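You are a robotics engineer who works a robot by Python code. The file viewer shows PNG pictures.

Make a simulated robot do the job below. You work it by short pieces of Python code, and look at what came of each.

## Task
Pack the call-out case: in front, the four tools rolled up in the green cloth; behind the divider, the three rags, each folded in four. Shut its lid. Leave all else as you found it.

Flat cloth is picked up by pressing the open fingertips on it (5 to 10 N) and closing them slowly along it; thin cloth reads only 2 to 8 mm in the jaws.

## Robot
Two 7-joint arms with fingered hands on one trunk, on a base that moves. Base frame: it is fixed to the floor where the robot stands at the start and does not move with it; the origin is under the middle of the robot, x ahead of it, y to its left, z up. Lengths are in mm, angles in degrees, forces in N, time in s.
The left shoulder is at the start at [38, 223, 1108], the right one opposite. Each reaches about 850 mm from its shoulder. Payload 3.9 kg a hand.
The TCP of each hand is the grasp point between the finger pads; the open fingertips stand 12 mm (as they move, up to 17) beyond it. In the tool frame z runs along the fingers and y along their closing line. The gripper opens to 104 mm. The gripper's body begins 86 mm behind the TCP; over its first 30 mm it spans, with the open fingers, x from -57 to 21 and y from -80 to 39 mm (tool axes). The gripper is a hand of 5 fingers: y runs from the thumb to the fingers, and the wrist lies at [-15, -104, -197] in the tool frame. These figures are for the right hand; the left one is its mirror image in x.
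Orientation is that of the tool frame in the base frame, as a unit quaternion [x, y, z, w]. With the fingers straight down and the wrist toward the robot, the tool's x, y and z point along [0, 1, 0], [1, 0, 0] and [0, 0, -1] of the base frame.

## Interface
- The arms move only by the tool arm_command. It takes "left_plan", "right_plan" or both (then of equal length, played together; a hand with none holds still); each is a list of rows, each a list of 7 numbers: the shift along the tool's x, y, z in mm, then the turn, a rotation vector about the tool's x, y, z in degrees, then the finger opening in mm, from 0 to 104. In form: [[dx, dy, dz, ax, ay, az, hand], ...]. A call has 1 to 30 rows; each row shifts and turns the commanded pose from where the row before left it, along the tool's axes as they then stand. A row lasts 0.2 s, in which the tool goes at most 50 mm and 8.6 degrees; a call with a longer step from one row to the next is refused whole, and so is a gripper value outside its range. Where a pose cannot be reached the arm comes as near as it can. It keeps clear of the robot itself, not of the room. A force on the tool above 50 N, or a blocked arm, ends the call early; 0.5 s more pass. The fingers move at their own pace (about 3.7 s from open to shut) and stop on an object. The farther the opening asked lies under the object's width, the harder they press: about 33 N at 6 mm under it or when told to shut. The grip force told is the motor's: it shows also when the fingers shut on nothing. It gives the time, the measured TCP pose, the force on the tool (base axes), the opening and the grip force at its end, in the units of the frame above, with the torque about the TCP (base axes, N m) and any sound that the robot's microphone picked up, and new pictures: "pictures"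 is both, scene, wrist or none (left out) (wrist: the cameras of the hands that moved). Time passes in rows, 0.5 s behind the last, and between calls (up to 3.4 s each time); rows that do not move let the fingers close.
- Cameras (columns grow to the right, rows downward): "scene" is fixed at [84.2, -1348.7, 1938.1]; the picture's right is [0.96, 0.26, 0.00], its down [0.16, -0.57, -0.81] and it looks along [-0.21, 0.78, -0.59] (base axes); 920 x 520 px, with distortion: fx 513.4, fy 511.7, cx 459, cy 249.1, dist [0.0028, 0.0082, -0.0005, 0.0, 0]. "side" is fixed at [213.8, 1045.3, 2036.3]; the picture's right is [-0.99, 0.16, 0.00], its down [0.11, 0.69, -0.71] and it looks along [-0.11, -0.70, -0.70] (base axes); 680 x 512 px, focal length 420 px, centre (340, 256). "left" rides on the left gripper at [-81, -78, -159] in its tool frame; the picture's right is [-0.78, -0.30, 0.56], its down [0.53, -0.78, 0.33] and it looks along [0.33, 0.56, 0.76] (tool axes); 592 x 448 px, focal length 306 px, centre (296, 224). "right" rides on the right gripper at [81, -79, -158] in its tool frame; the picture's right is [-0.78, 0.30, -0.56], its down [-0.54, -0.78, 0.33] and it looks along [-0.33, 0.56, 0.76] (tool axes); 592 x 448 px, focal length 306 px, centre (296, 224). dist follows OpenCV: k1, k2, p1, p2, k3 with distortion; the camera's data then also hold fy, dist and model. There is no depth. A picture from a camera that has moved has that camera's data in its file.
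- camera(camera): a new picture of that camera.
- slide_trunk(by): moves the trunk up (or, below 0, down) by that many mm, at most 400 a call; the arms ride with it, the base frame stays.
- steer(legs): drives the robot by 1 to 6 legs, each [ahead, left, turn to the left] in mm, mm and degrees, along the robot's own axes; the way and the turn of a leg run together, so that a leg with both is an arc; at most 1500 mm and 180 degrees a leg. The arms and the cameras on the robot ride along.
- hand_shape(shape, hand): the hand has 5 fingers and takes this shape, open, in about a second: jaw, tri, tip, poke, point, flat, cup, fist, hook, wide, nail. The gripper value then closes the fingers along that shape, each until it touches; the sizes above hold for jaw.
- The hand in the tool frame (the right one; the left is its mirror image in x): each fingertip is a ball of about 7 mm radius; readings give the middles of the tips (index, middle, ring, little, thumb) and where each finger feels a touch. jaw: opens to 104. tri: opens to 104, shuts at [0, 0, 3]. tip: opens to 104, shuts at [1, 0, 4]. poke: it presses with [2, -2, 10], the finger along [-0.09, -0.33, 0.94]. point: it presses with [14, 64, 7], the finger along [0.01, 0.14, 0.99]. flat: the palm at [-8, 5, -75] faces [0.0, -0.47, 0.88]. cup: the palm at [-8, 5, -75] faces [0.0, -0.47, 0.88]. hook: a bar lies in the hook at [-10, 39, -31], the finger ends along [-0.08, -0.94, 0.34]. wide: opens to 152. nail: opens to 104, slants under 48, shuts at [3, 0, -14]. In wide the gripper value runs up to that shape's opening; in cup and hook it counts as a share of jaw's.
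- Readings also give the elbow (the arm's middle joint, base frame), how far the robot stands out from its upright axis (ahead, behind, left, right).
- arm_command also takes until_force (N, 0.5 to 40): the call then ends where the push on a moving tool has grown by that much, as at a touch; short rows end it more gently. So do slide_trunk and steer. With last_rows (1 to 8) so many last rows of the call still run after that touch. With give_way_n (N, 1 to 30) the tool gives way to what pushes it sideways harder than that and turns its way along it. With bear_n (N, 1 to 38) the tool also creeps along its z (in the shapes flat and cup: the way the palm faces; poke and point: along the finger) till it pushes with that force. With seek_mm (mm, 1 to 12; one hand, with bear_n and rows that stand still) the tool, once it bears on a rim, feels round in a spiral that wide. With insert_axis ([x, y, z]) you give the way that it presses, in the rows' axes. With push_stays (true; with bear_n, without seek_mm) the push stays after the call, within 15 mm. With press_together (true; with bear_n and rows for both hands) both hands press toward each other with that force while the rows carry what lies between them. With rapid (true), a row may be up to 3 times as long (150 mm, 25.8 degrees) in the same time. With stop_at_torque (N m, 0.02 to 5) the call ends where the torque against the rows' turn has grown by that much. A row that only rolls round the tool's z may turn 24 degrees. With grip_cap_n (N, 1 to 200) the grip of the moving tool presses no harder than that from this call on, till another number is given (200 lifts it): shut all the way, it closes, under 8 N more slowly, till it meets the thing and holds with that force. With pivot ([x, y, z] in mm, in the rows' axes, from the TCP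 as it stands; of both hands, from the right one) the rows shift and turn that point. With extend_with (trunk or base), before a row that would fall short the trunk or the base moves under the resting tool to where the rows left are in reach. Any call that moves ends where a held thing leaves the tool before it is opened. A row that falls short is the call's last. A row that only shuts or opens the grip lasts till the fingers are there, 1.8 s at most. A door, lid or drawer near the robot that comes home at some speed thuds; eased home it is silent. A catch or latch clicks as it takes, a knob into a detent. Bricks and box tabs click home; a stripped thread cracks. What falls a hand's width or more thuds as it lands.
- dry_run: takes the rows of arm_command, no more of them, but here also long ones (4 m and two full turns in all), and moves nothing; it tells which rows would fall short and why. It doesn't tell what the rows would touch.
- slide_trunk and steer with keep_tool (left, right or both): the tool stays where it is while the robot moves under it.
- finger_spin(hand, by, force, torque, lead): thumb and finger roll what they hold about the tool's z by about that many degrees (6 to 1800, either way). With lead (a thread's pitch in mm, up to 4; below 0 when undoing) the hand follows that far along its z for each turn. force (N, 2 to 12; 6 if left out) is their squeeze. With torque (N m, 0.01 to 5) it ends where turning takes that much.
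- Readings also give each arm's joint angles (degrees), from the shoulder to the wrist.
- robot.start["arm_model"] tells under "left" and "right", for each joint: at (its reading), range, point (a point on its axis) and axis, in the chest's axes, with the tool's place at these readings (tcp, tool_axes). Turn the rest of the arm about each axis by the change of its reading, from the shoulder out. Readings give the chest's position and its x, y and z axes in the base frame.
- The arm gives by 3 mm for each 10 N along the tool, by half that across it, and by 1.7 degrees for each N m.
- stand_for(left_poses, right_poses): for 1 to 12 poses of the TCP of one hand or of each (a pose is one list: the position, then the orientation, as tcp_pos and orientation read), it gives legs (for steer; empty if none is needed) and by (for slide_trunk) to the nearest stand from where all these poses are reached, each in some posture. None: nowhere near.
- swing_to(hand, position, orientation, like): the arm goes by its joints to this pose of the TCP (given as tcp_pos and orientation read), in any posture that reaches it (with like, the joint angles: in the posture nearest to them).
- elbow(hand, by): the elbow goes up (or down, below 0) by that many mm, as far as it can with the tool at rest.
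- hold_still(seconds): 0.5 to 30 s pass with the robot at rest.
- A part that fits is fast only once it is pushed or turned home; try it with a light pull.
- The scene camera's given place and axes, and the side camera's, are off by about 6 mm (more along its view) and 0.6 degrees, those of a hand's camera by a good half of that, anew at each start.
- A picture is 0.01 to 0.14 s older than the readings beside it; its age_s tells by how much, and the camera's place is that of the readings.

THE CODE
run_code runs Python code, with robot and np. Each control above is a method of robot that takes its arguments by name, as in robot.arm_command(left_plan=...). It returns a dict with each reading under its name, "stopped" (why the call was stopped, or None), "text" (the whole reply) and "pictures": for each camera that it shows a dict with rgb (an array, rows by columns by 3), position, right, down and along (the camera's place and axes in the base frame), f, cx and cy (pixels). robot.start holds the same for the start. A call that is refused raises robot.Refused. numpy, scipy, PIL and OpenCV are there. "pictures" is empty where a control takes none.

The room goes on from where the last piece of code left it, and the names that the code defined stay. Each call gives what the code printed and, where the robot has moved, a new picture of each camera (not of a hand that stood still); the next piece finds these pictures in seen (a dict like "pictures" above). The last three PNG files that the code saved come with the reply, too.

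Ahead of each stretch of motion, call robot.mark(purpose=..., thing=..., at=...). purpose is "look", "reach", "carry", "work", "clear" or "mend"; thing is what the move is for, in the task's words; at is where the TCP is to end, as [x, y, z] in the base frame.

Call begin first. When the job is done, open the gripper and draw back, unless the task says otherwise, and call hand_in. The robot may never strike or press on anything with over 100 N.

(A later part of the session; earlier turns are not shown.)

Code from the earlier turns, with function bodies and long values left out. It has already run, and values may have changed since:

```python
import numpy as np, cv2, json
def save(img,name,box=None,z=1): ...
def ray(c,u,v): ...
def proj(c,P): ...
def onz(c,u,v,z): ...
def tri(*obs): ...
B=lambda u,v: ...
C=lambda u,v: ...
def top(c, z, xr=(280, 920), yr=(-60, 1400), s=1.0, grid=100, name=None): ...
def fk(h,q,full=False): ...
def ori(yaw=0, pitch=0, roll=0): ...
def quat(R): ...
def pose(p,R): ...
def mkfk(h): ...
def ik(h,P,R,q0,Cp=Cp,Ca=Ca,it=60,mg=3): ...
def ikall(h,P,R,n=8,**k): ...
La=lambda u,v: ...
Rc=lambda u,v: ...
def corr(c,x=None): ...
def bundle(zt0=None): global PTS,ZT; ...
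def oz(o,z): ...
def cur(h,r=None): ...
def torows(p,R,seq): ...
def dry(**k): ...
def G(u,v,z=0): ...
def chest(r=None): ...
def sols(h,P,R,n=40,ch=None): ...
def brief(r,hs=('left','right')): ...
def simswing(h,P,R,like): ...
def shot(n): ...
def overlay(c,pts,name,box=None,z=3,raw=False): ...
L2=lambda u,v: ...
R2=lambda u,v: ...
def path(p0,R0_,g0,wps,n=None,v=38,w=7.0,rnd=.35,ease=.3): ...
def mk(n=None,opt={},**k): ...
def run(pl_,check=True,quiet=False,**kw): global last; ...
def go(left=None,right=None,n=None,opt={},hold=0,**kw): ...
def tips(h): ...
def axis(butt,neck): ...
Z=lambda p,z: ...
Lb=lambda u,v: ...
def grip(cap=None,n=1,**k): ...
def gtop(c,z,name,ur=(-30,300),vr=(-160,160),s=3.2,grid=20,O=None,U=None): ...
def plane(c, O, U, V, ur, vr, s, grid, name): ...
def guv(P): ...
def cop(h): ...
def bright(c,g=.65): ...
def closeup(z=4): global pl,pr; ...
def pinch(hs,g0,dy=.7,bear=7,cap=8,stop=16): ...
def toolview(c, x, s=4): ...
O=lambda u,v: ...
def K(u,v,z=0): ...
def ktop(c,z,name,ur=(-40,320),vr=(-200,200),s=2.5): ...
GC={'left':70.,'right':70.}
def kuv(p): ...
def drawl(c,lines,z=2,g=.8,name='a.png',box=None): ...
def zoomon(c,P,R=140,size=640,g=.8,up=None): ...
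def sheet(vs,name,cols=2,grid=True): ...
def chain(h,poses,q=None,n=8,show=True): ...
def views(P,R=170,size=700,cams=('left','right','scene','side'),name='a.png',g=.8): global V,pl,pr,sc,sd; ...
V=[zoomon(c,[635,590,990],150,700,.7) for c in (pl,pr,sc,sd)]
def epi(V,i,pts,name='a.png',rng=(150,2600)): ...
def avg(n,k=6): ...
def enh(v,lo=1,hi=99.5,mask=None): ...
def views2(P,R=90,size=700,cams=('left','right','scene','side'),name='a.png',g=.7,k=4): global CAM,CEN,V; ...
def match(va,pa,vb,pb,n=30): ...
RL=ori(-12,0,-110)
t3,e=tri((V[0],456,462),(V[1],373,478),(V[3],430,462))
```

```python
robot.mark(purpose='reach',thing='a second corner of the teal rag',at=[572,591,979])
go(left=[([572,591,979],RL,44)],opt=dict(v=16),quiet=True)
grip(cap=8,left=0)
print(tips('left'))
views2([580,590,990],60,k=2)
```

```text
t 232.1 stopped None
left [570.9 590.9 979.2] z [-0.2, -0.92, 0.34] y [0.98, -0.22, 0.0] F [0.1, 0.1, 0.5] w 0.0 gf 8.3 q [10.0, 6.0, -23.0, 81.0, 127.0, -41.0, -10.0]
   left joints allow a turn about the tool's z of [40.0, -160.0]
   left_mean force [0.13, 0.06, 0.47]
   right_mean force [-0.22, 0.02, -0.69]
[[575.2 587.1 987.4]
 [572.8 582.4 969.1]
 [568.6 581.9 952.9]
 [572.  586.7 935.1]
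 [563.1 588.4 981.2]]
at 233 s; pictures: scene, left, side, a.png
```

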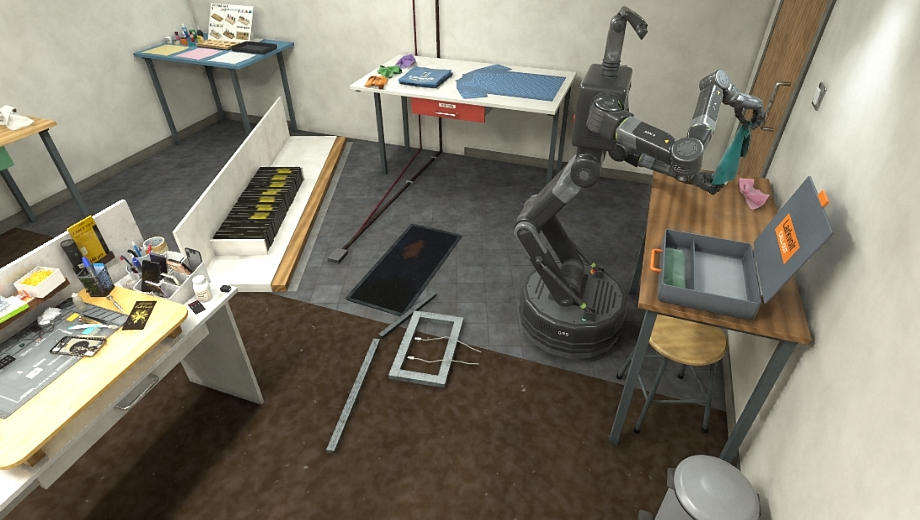

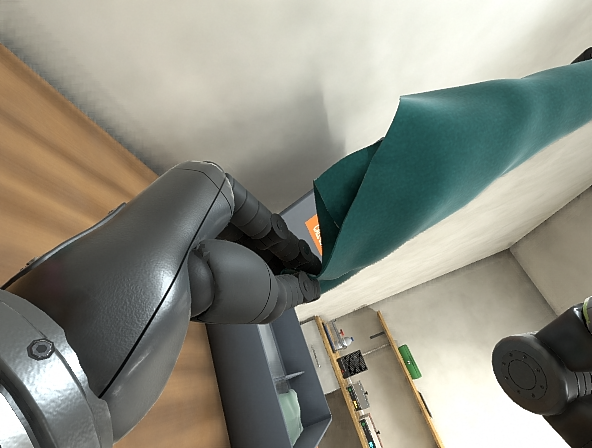

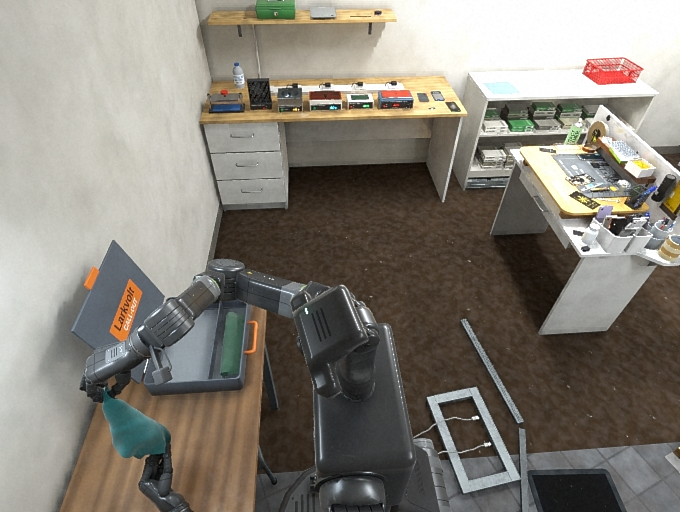

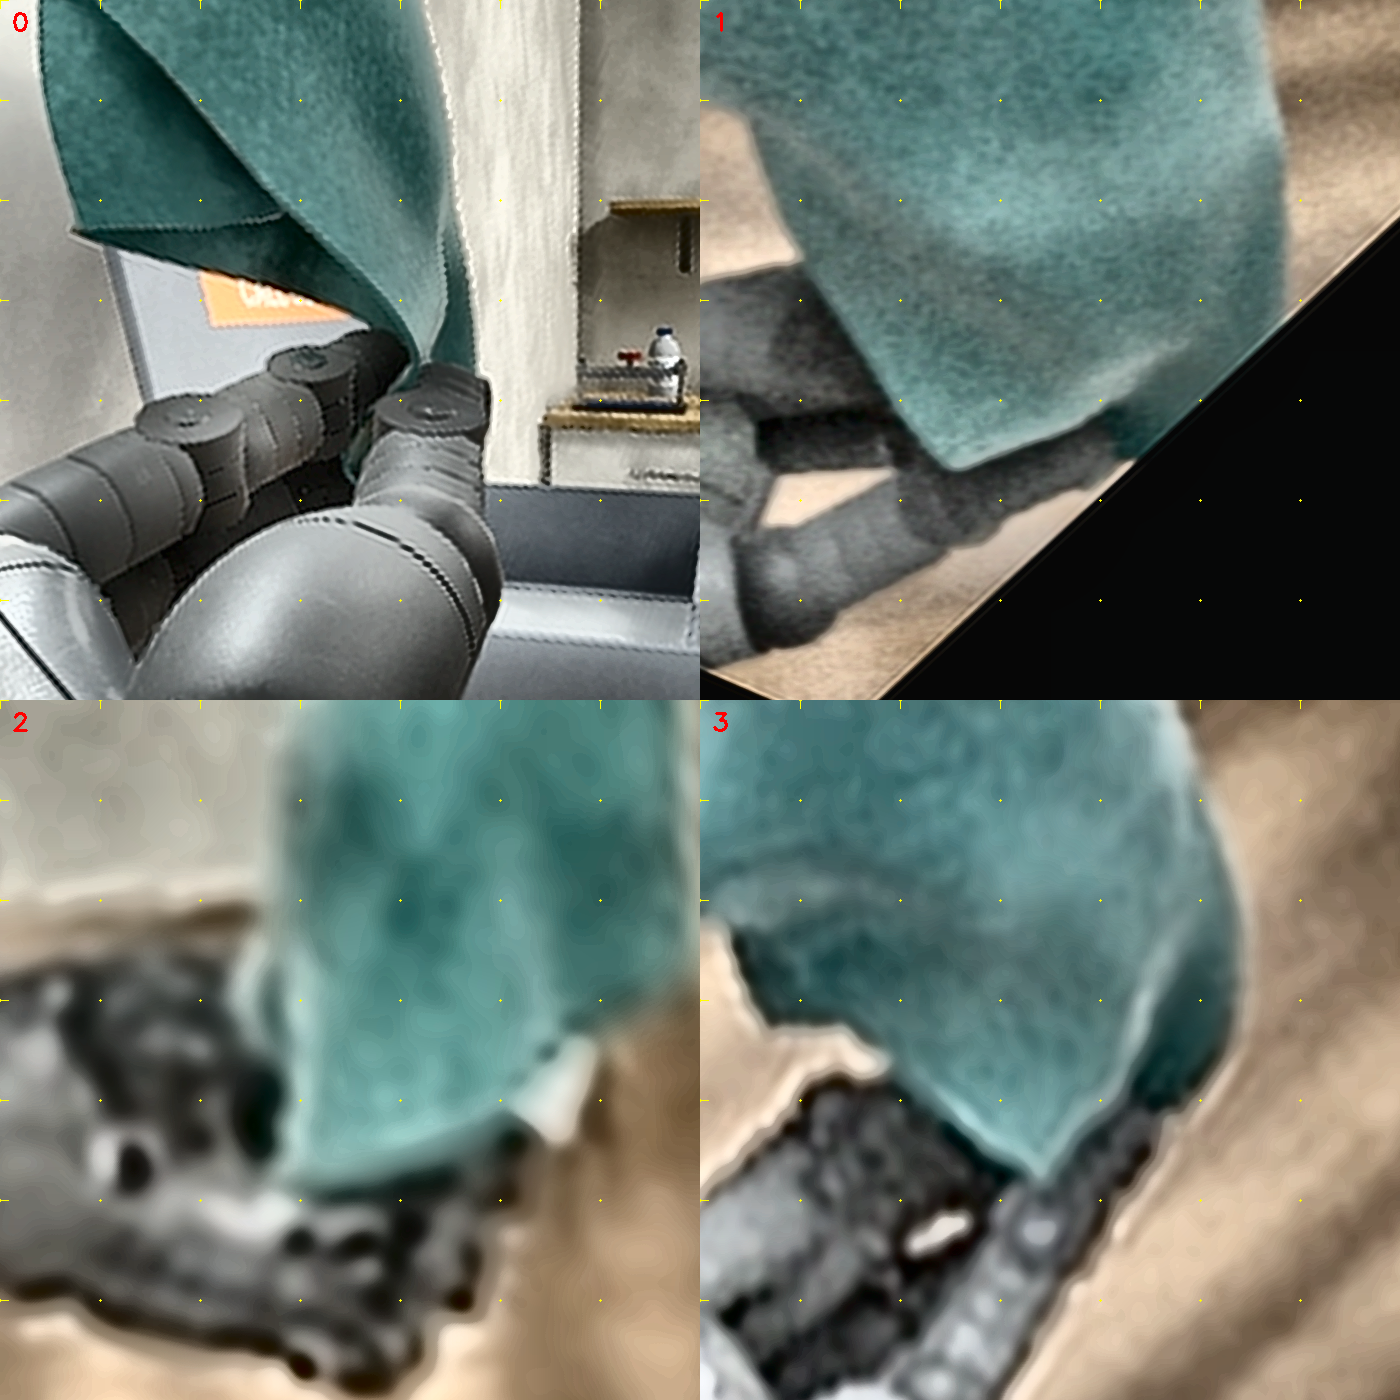

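```python
for P,a in (([610,720,1160],(-5,10,15)),([630,740,1160],(-5,10,20)),([630,740,1160],(-5,20,25))):
    chain('left',[([590,720,1060],ori(-10,0,-60)),(P,ori(*a))])
chain('right',[([615,510,1110],ori(5,10,30)),([630,630,965],ori(5,0,70)),([630,550,965],ori(5,0,76))])
```

```text
left [ 590.  720. 1060.] q [43.0, 55.0, -50.0, 115.0, 76.0, -33.0, 61.0] err 0.3 elbow [ 325. 1144. 1108.] wrist [ 518.  914. 1146.]
left [ 610.  720. 1160.] q [91.0, 24.0, -74.0, 113.0, 45.0, -111.0, 69.0] err 0.2 elbow [ 474.  988. 1253.] wrist [ 471.  696. 1333.]
left [ 590.  720. 1060.] q [43.0, 55.0, -50.0, 115.0, 76.0, -33.0, 61.0] err 0.3 elbow [ 325. 1144. 1108.] wrist [ 518.  914. 1146.]
left [ 630.  740. 1160.] q [91.0, 25.0, -76.0, 110.0, 44.0, -111.0, 64.0] err 0.2 elbow [ 473.  992. 1257.] wrist [ 490.  699. 1329.]
left [ 590.  720. 1060.] q [43.0, 55.0, -50.0, 115.0, 76.0, -33.0, 61.0] err 0.3 elbow [ 325. 1144. 1108.] wrist [ 518.  914. 1146.]
left [ 630.  740. 1160.] q [96.0, 24.0, -86.0, 115.0, 37.0, -112.0, 71.0] err 0.3 elbow [ 473.  987. 1278.] wrist [ 463.  685. 1298.]
right [ 615.  510. 1110.] q [55.0, 49.0, -42.0, 114.0, 63.0, -62.0, 50.0] err 0.0 elbow [ 293.  199. 1126.] wrist [ 494.  387. 1253.]
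right [630. 630. 965.] q [32.0, 30.0, -42.0, 89.0, 92.0, -33.0, 25.0] err 0.2 elbow [ 275.  289. 1005.] wrist [ 543.  431. 1018.]
right [630. 550. 965.] q [27.0, 32.0, -30.0, 83.0, 110.0, -43.0, 8.0] err 0.3 elbow [ 249.  275. 1000.] wrist [543. 347. 998.]
at 233 s; pictures: none, as the robot has not moved
```

```python
robot.mark(purpose='work',thing='the teal rag (unfold it)',at=[640,760,1155])
LH=ori(-8,10,8)
go(left=[([590,690,1020],ori(-10,0,-75),0),([615,755,1085],ori(-10,5,-35),0),([640,760,1155],LH,0)],
   right=[([615,530,1170],ori(10,15,15),0),([620,540,1075],ori(8,8,40),0),([635,650,975],ori(5,0,68),0)],opt=dict(v=30))
views2([630,700,1020],170,k=1)
```

```text
t 236.9 stopped None
left [ 639.4  760.7 1156.2] z [0.2, 0.11, -0.97] y [0.97, -0.14, 0.18] F [-0.5, -0.3, -0.5] w 0.0 gf 8.0 q [84.0, 34.0, -65.0, 115.0, 45.0, -100.0, 60.0]
right [636.2 651.2 974.7] z [-0.08, 0.92, -0.38] y [1.0, 0.09, 0.0] F [-0.7, 0.1, -0.4] w 8.4 gf 8.0 q [34.0, 28.0, -44.0, 90.0, 83.0, -34.0, 33.0]
   left joints allow a turn about the tool's z of [210.0, -120.0]
   right joints allow a turn about the tool's z of [150.0, -90.0]
at 237 s; pictures: scene, right, left, side, a.png
```

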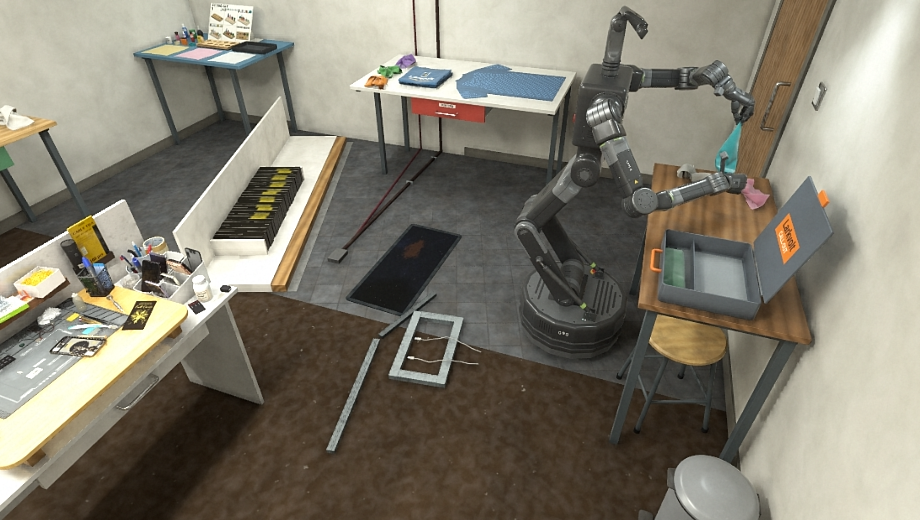

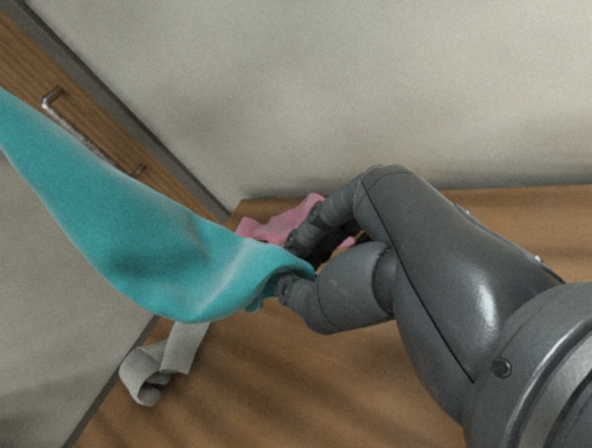

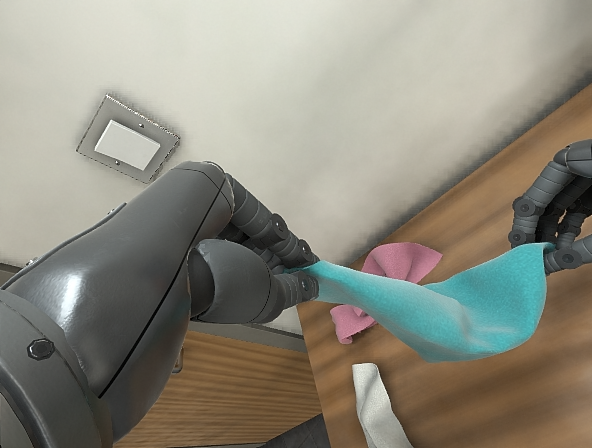

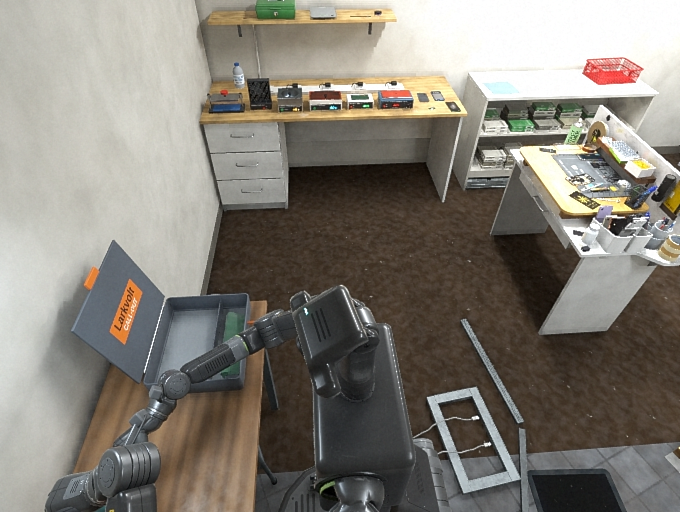

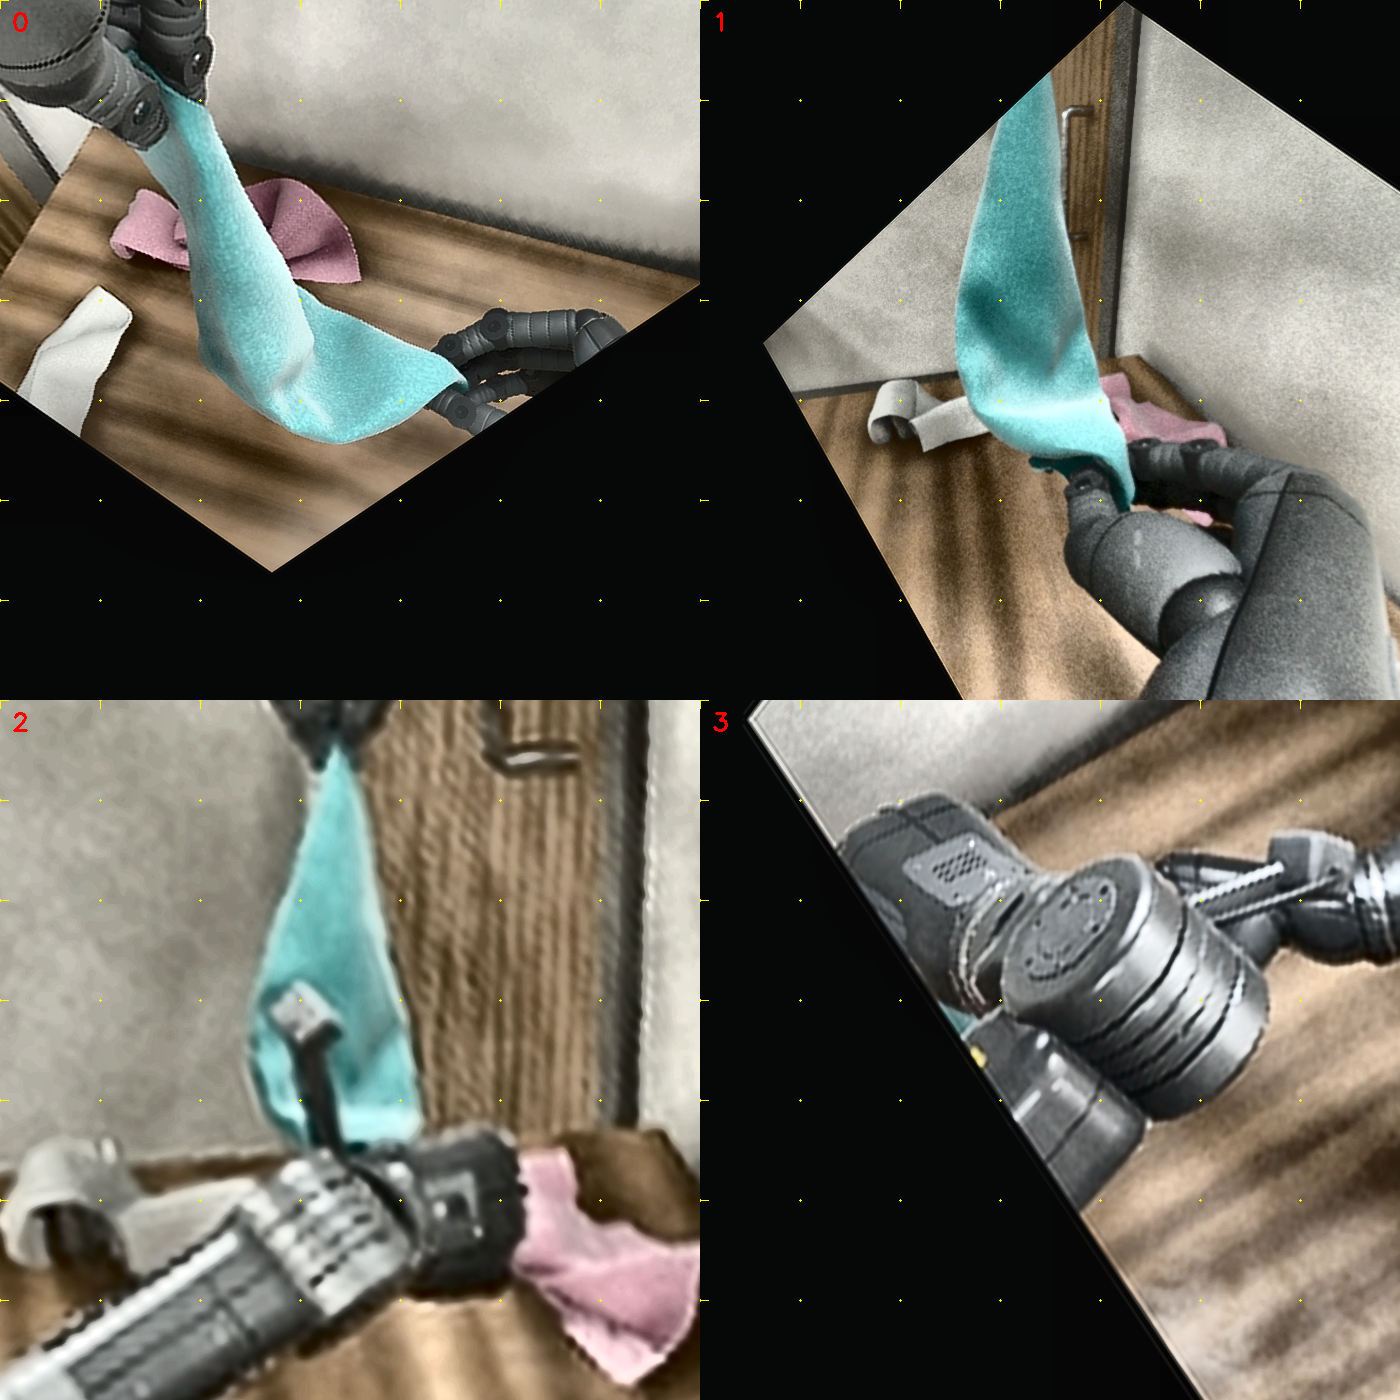

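```python
GC['right']=50
go(right=[([635,648,973],ori(5,0,68),50,3),([635,580,965],ori(8,0,76),50,4)],opt=dict(ease=.3),hold=2)
```

```text
t 241.0 stopped None
right [635.1 579.7 964.8] z [-0.14, 0.96, -0.24] y [0.99, 0.14, -0.0] F [-0.7, 0.1, -0.4] w 49.2 gf 0.1 q [29.0, 28.0, -31.0, 80.0, 108.0, -46.0, 8.0]
   right joints allow a turn about the tool's z of [140.0, -70.0]
   left_mean force [-0.27, -0.2, -0.27]
   right_mean force [-0.87, 0.04, -0.48]
at 241 s; pictures: scene, right, side
```

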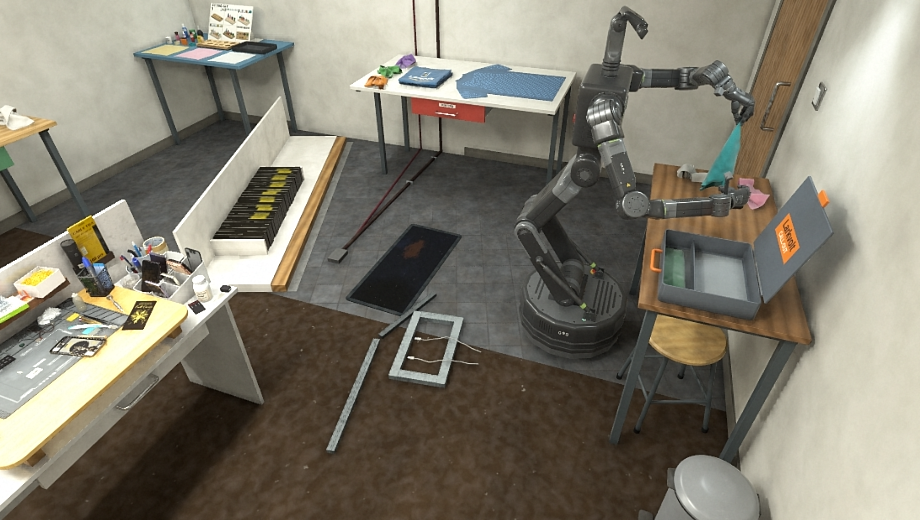

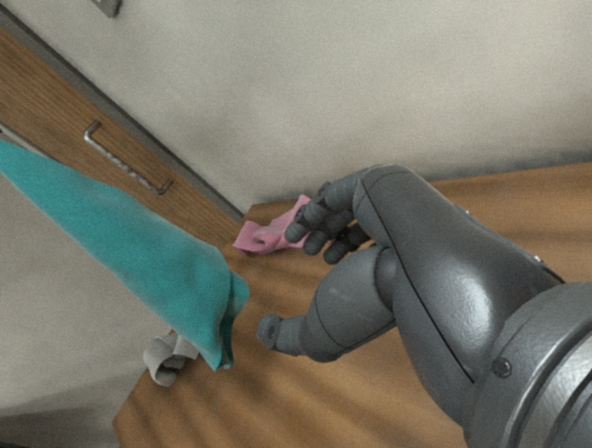

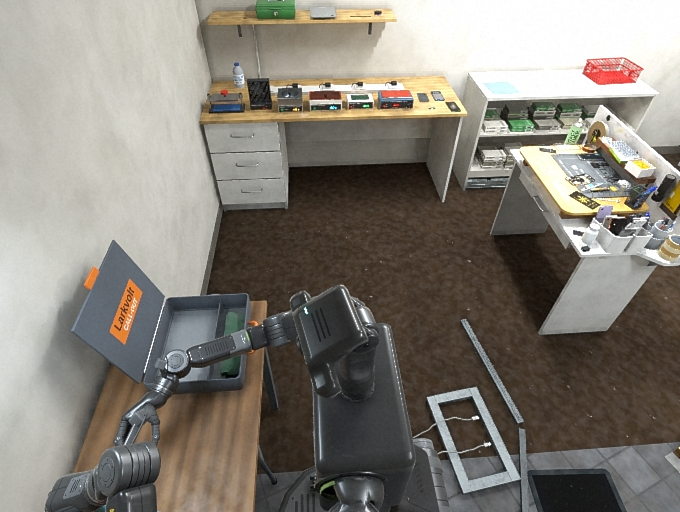

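```python
views2([640,740,990],180,k=2,cams=('left','right','scene'))
```

```text
at 243 s; pictures: a.png
```

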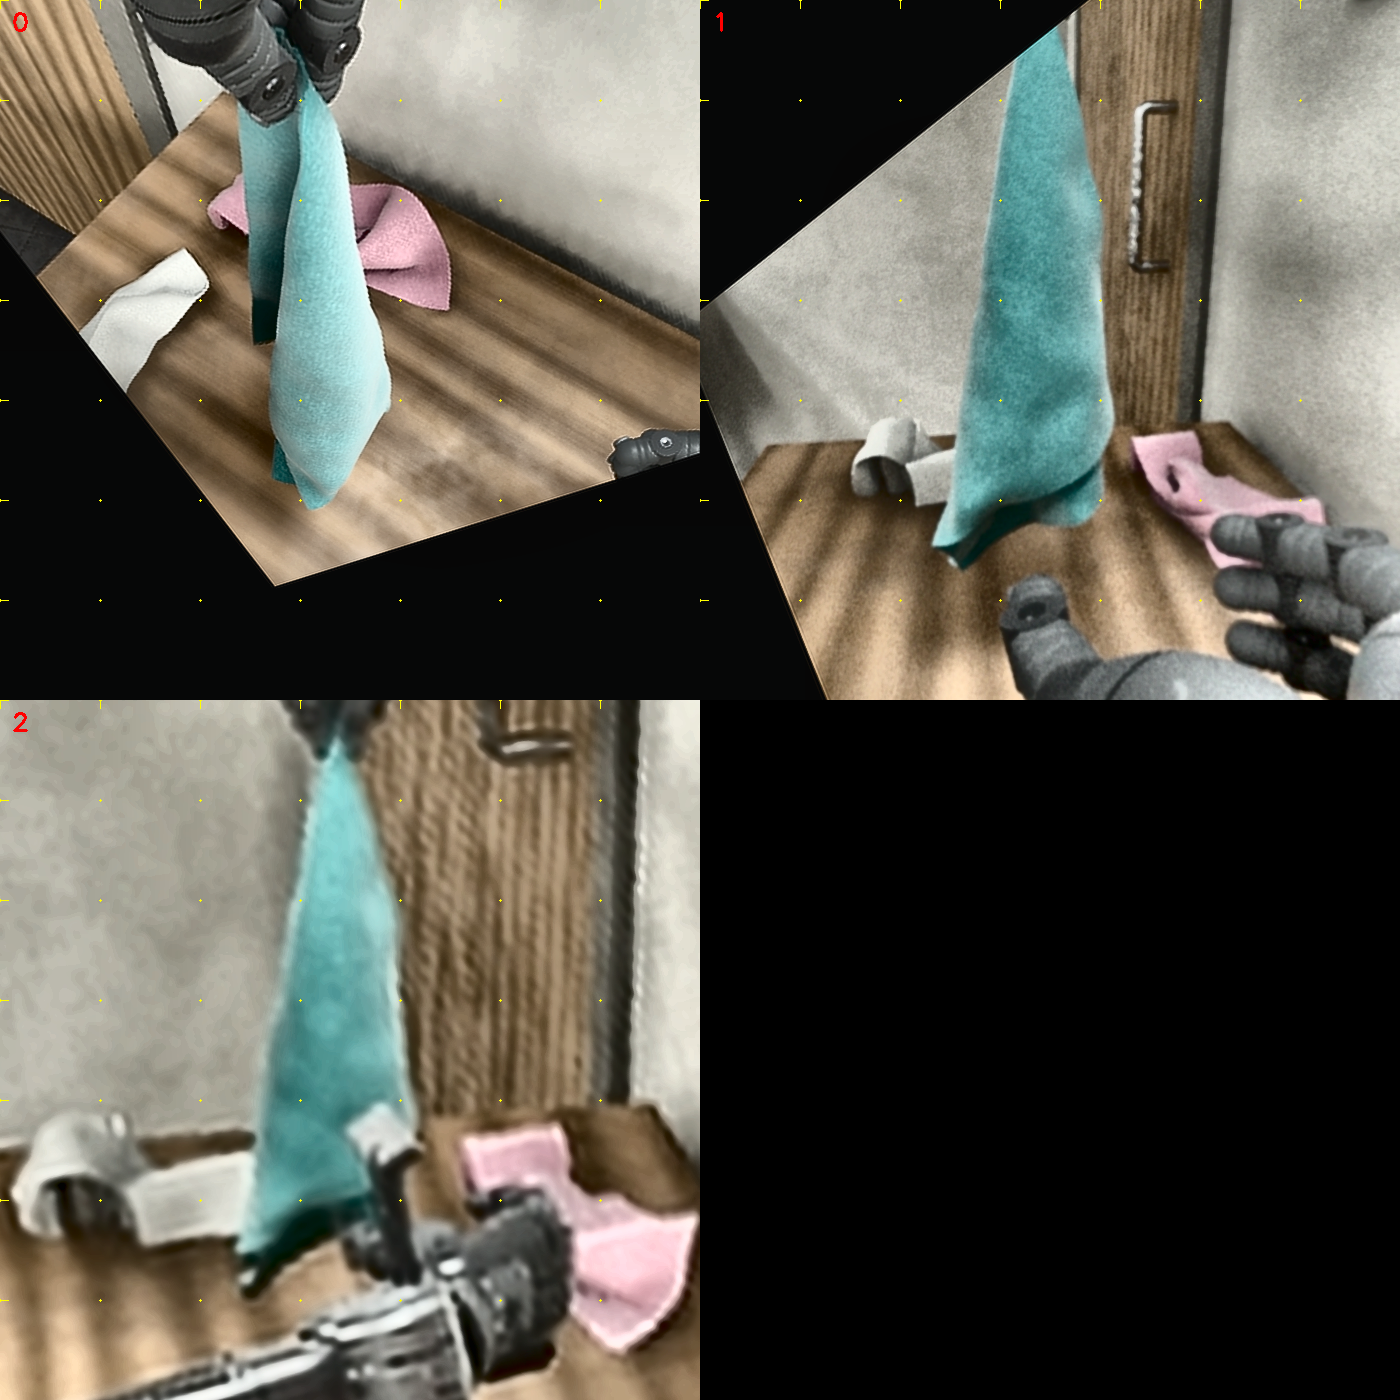

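```python
print(tri((V[0],315,508),(V[1],232,545),(V[2],240,550)))
print(tri((V[0],273,481),(V[1],262,570),(V[2],250,595)))
print(tri((V[0],315,508),(V[1],262,570),(V[2],250,595)))
print(tri((V[0],273,481),(V[1],232,545),(V[2],240,550)))
views2([625,745,930],90,size=900,k=8,cams=('left','right','scene'),g=.6)
```

```text
(array([575.8, 728.3, 890.1]), [0.9, 1.5, 2.3])
(array([589.1, 770.4, 841.6]), [6.2, 2.9, 4.0])
(array([584. , 733.3, 863.9]), [5.8, 7.7, 3.8])
(array([579.8, 762.4, 870.9]), [2.0, 5.6, 6.2])
at 245 s; pictures: a.png
```

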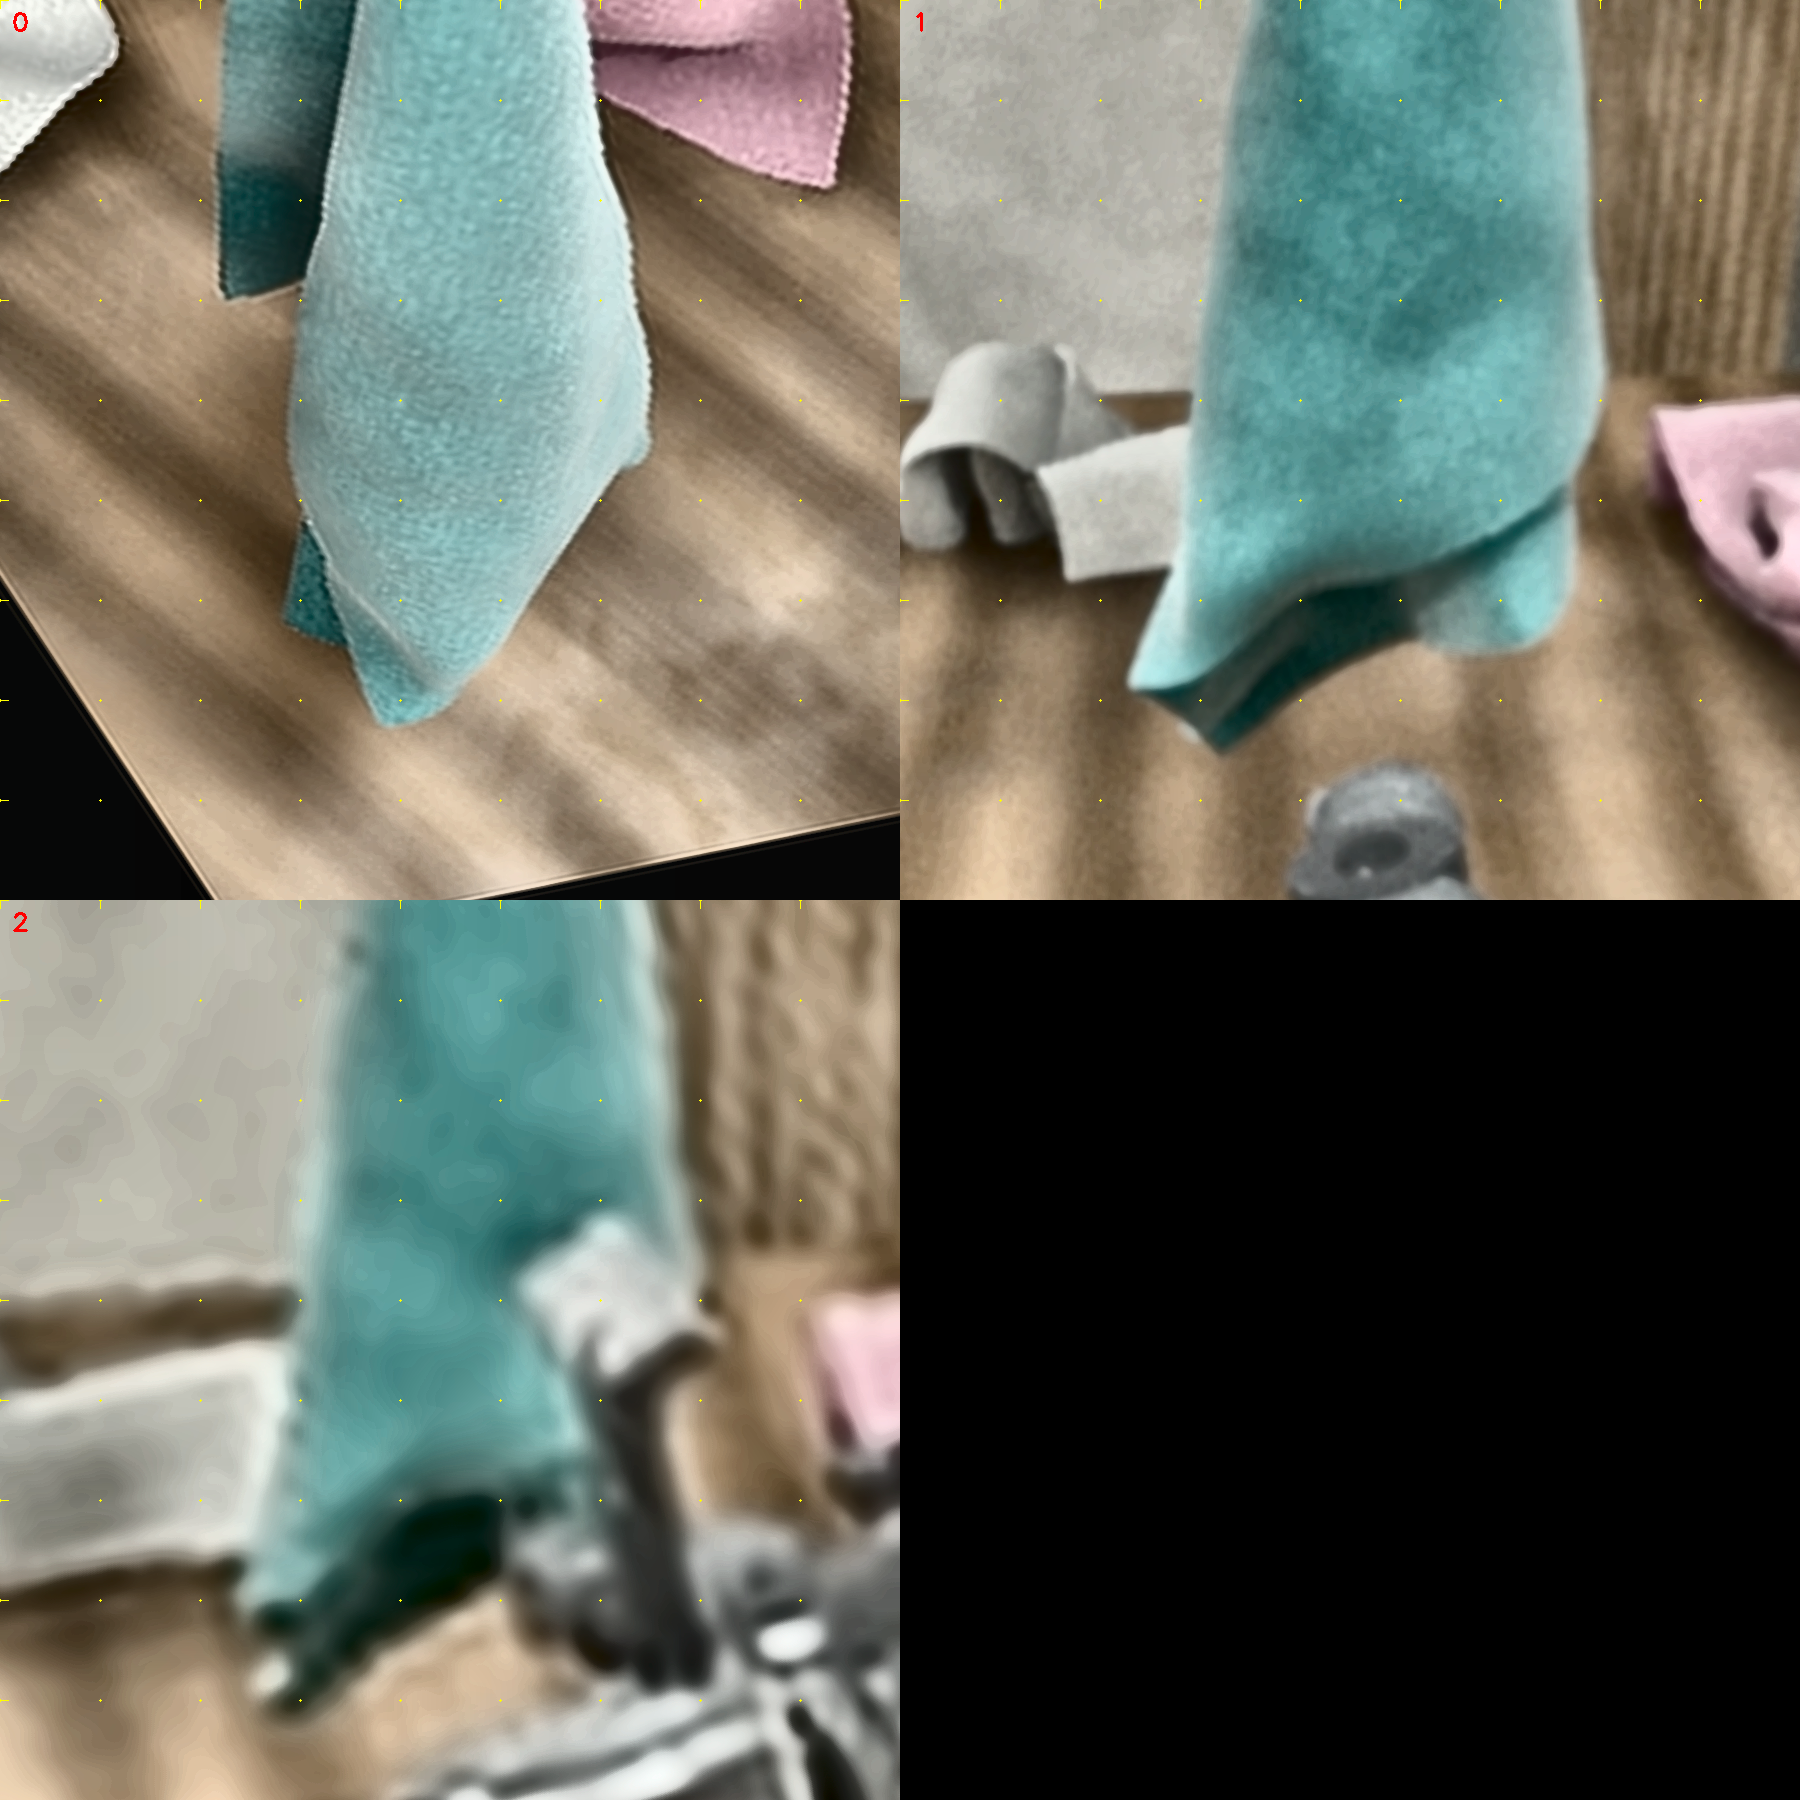

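```python
H=cur('left')[0]
def onsphere(v,u,w,C,r):
    o,d=ray(v,u,w);b=d@(o-C);c=(o-C)@(o-C)-r*r;return o+d*(-b+np.sqrt(b*b-c))
for r in (200,215,230):print(r,onsphere(V[0],225,298,H,r),onsphere(V[0],630,465,H,r))
print('t2',tri((V[0],285,622),(V[1],322,752),(V[2],285,810)),tri((V[0],285,622),(V[1],290,738),(V[2],265,780)))
print('pleat',tri((V[0],385,722),(V[1],230,685),(V[2],245,700)))
Ef=match(V[0],[(440,710),(490,650),(550,565),(615,475),(648,440)],V[1],[(230,685),(300,665),(400,595),(560,555),(660,490),(700,390)])
pl=avg('left',8);W=[enh(zoomon(pl,H+[0,0,-45],50,900,.6)),enh(zoomon(avg('scene',8),H+[0,0,-45],70,900,.6))];sheet(W,'a.png')
```

```text
200 [617.5 791.4 959.6] [631.9 710.2 962.5]
215 [621.8 796.6 944.7] [637.3 711.9 946.5]
230 [625.9 801.9 930.1] [642.5 713.6 930.7]
t2 (array([595.6, 770.5, 840.6]), [4.3, 3.3, 1.1]) (array([591.2, 768.5, 848.2]), [1.2, 0.7, 1.1])
pleat (array([578.5, 729.9, 888. ]), [0.1, 0.8, 0.8])
(440, 710) [586. 721. 897.] [0.1, 0.1] [269. 674.]
(490, 650) [600. 718. 906.] [0.1, 0.1] [345. 634.]
(550, 565) [620. 717. 916.] [0.2, 0.2] [450. 583.]
(615, 475) [642. 716. 921.] [0.1, 0.1] [563. 553.]
(648, 440) [650. 714. 928.] [0.0, 0.0] [608. 524.]
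at 245 s; pictures: a.png
```

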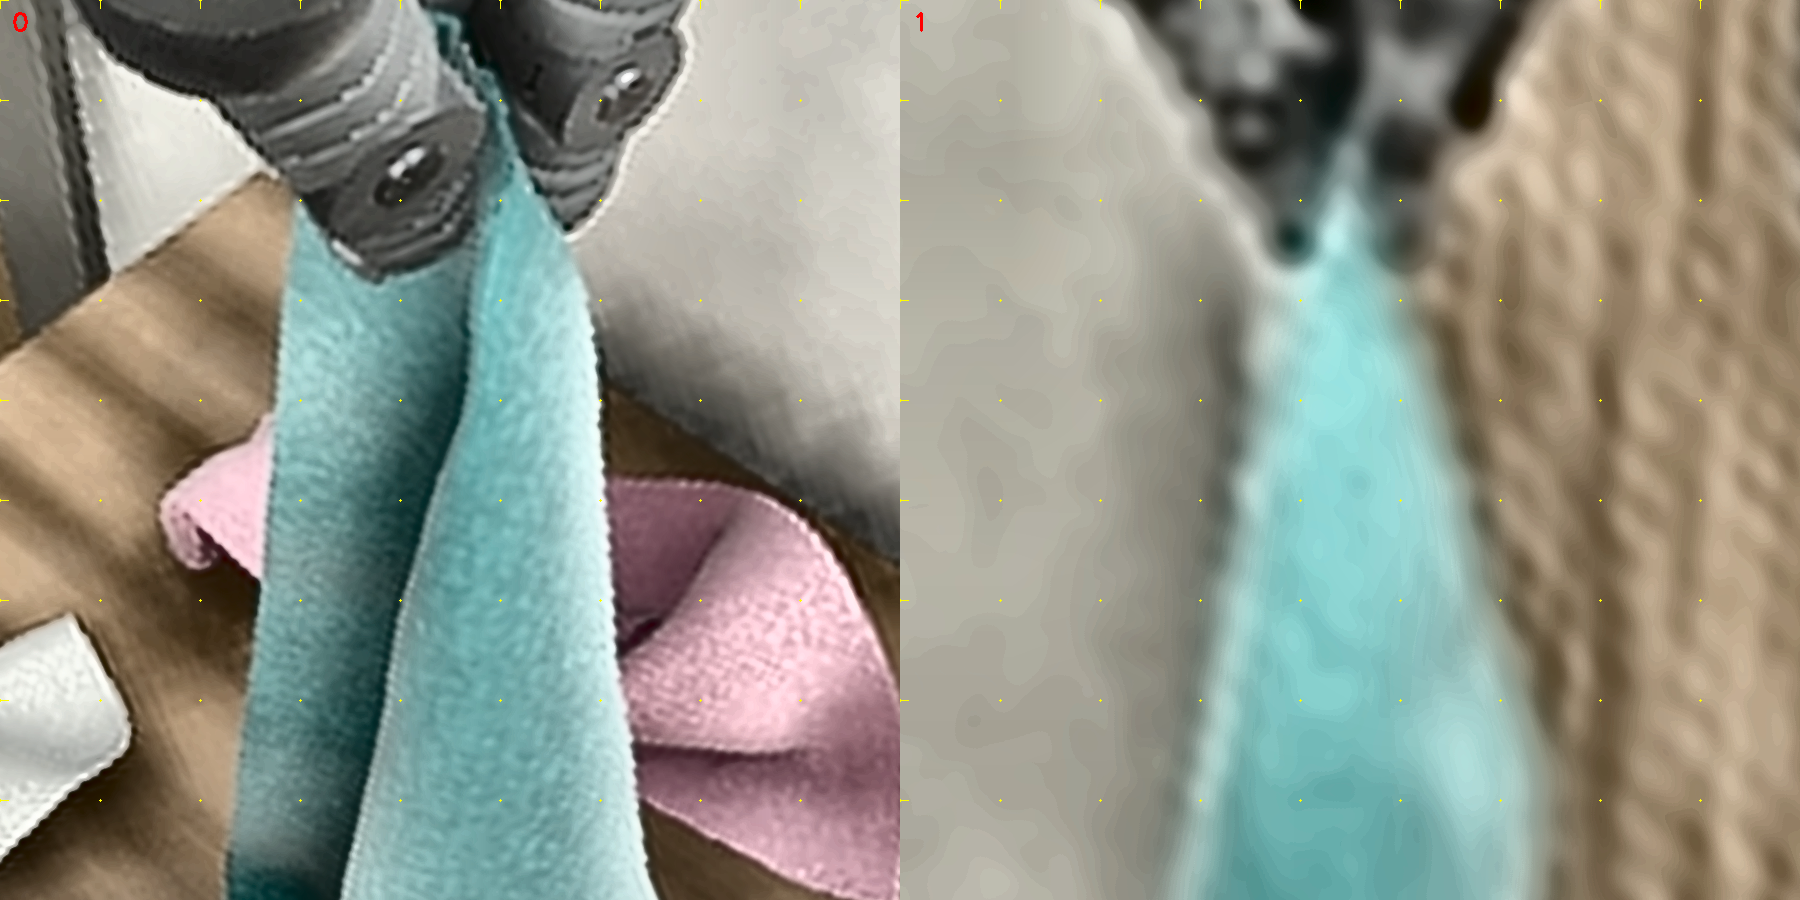

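```python
chain('left',[([620,760,1155],ori(-60,10,8)),([600,760,1155],ori(-125,10,8)),([600,760,1155],ori(-150,10,8)),([600,760,1155],ori(-175,10,8))])
chain('left',[([620,760,1155],ori(-60,10,8)),([600,760,1155],ori(-125,10,30))])
chain('right',[([670,620,975],ori(35,0,76)),([610,700,965],ori(45,0,76)),([610,700,965],ori(60,0,76))])
print(dry(left=[([620,760,1155],ori(-60,10,8)),([600,760,1155],ori(-135,10,8))],right=[([650,600,970],ori(20,0,76)),([670,620,975],ori(35,0,76))])['text'])
```

```text
left [ 620.  760. 1155.] q [77.0, 48.0, -57.0, 111.0, 79.0, -68.0, 2.0] err 0.0 elbow [ 404. 1112. 1205.] wrist [ 541.  872. 1331.]
left [ 600.  760. 1155.] q [79.0, 34.0, -53.0, 78.0, 119.0, -98.0, -72.0] err 0.0 elbow [ 450. 1044. 1201.] wrist [ 668.  880. 1331.]
left [ 600.  760. 1155.] q [88.0, 26.0, -67.0, 61.0, 128.0, -112.0, -96.0] err 0.3 elbow [ 471. 1000. 1242.] wrist [ 712.  839. 1331.]
left [ 600.  760. 1155.] q [113.0, 15.0, -125.0, 53.0, 161.0, -112.0, -138.0] err 9.4 elbow [ 464.  940. 1362.] wrist [ 724.  788. 1333.]
left [ 620.  760. 1155.] q [77.0, 48.0, -57.0, 111.0, 79.0, -68.0, 2.0] err 0.0 elbow [ 404. 1112. 1205.] wrist [ 541.  872. 1331.]
left [ 600.  760. 1155.] q [70.0, 45.0, -47.0, 96.0, 116.0, -78.0, -80.0] err 0.0 elbow [ 407. 1100. 1174.] wrist [ 607.  919. 1312.]
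right [670. 620. 975.] q [58.0, 8.0, -36.0, 26.0, 115.0, -82.0, -19.0] err 0.1 elbow [ 403.  396. 1085.] wrist [ 696.  400. 1008.]
right [610. 700. 965.] q [51.0, 5.0, -40.0, 40.0, 113.0, -80.0, -14.0] err 0.3 elbow [ 385.  416. 1051.] wrist [674. 488. 998.]
right [610. 700. 965.] q [66.0, -7.0, -44.0, 5.0, 113.0, -97.0, -32.0] err 74.9 elbow [ 427.  484. 1125.] wrist [ 704.  504. 1006.]
every row is in reach
left fingertips at the last pose, as now bent (base frame): [[591.0, 760.0, 1149.0], [606.0, 749.0, 1153.0], [620.0, 741.0, 1158.0], [629.0, 732.0, 1172.0], [604.0, 763.0, 1150.0]]
right fingertips at the last pose, as now bent (base frame): [[693.0, 642.0, 980.0], [696.0, 639.0, 964.0], [700.0, 633.0, 949.0], [712.0, 622.0, 937.0], [642.0, 603.0, 974.0]]
at 245 s; pictures: scene, side
```

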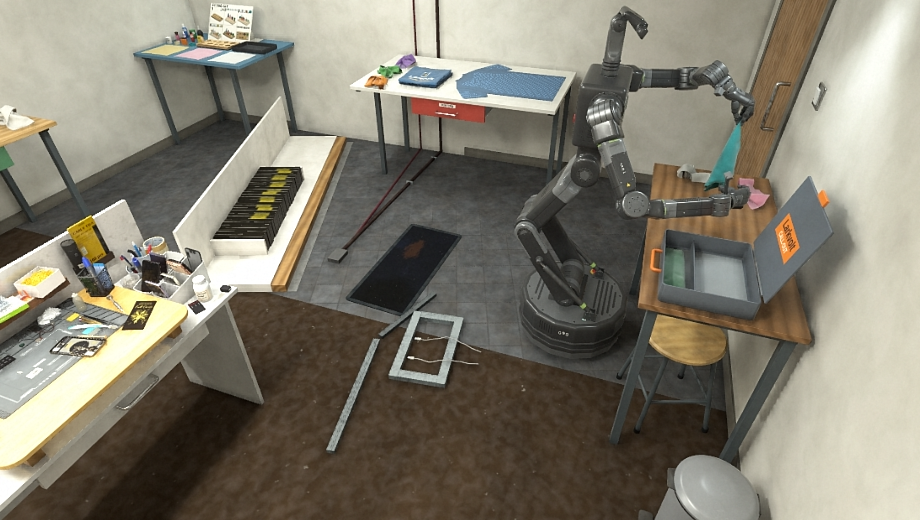

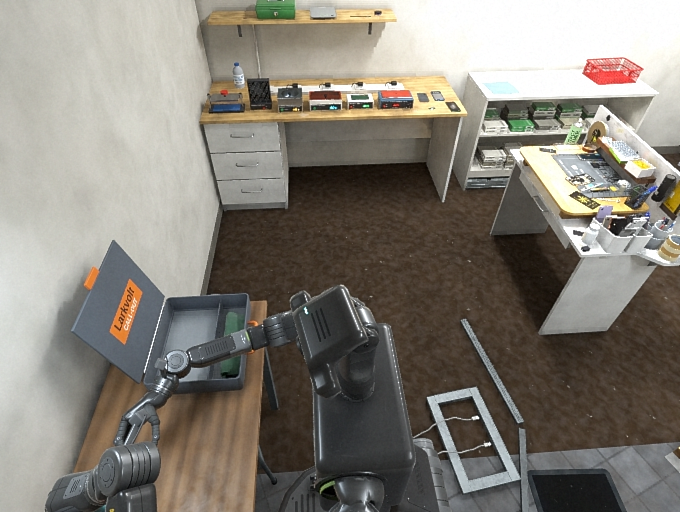

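```python
robot.mark(purpose='reach',thing='a second corner of the teal rag',at=[600,660,965])
chain('left',[([615,730,1158],ori(-65,5,22)),([580,700,1160],ori(-125,0,40))])
go(left=[([615,730,1158],ori(-65,5,22),0),([580,700,1160],ori(-125,0,40),0)],right=[([625,565,970],ori(20,0,76),50)],opt=dict(w=6.5,ease=.7),hold=2)
```

```text
left [ 615.  730. 1158.] q [83.0, 42.0, -64.0, 115.0, 68.0, -73.0, 5.0] err 0.0 elbow [ 429. 1084. 1224.] wrist [ 510.  814. 1337.]
left [ 580.  700. 1160.] q [76.0, 45.0, -58.0, 110.0, 104.0, -64.0, -73.0] err 0.0 elbow [ 416. 1096. 1197.] wrist [ 546.  852. 1321.]
t 249.7 stopped None
left [ 579.1  700.  1159.9] z [0.52, -0.37, -0.77] y [-0.58, -0.82, 0.0] F [0.2, -0.1, 0.1] w 0.0 gf 7.7 q [76.0, 45.0, -57.0, 110.0, 104.0, -65.0, -72.0]
right [625.  565.3 970.3] z [-0.32, 0.92, -0.24] y [0.94, 0.33, 0.0] F [-0.8, 0.3, -0.5] w 49.2 gf 0.1 q [35.0, 27.0, -31.0, 70.0, 114.0, -62.0, -0.0]
   right joints allow a turn about the tool's z of [130.0, -50.0]
   left_mean force [0.04, -0.22, 0.07]
   right_mean force [-0.76, 0.33, -0.54]
   left joints allow a turn about the tool's z of [150.0, -150.0]
at 250 s; pictures: scene, right, left, side
```

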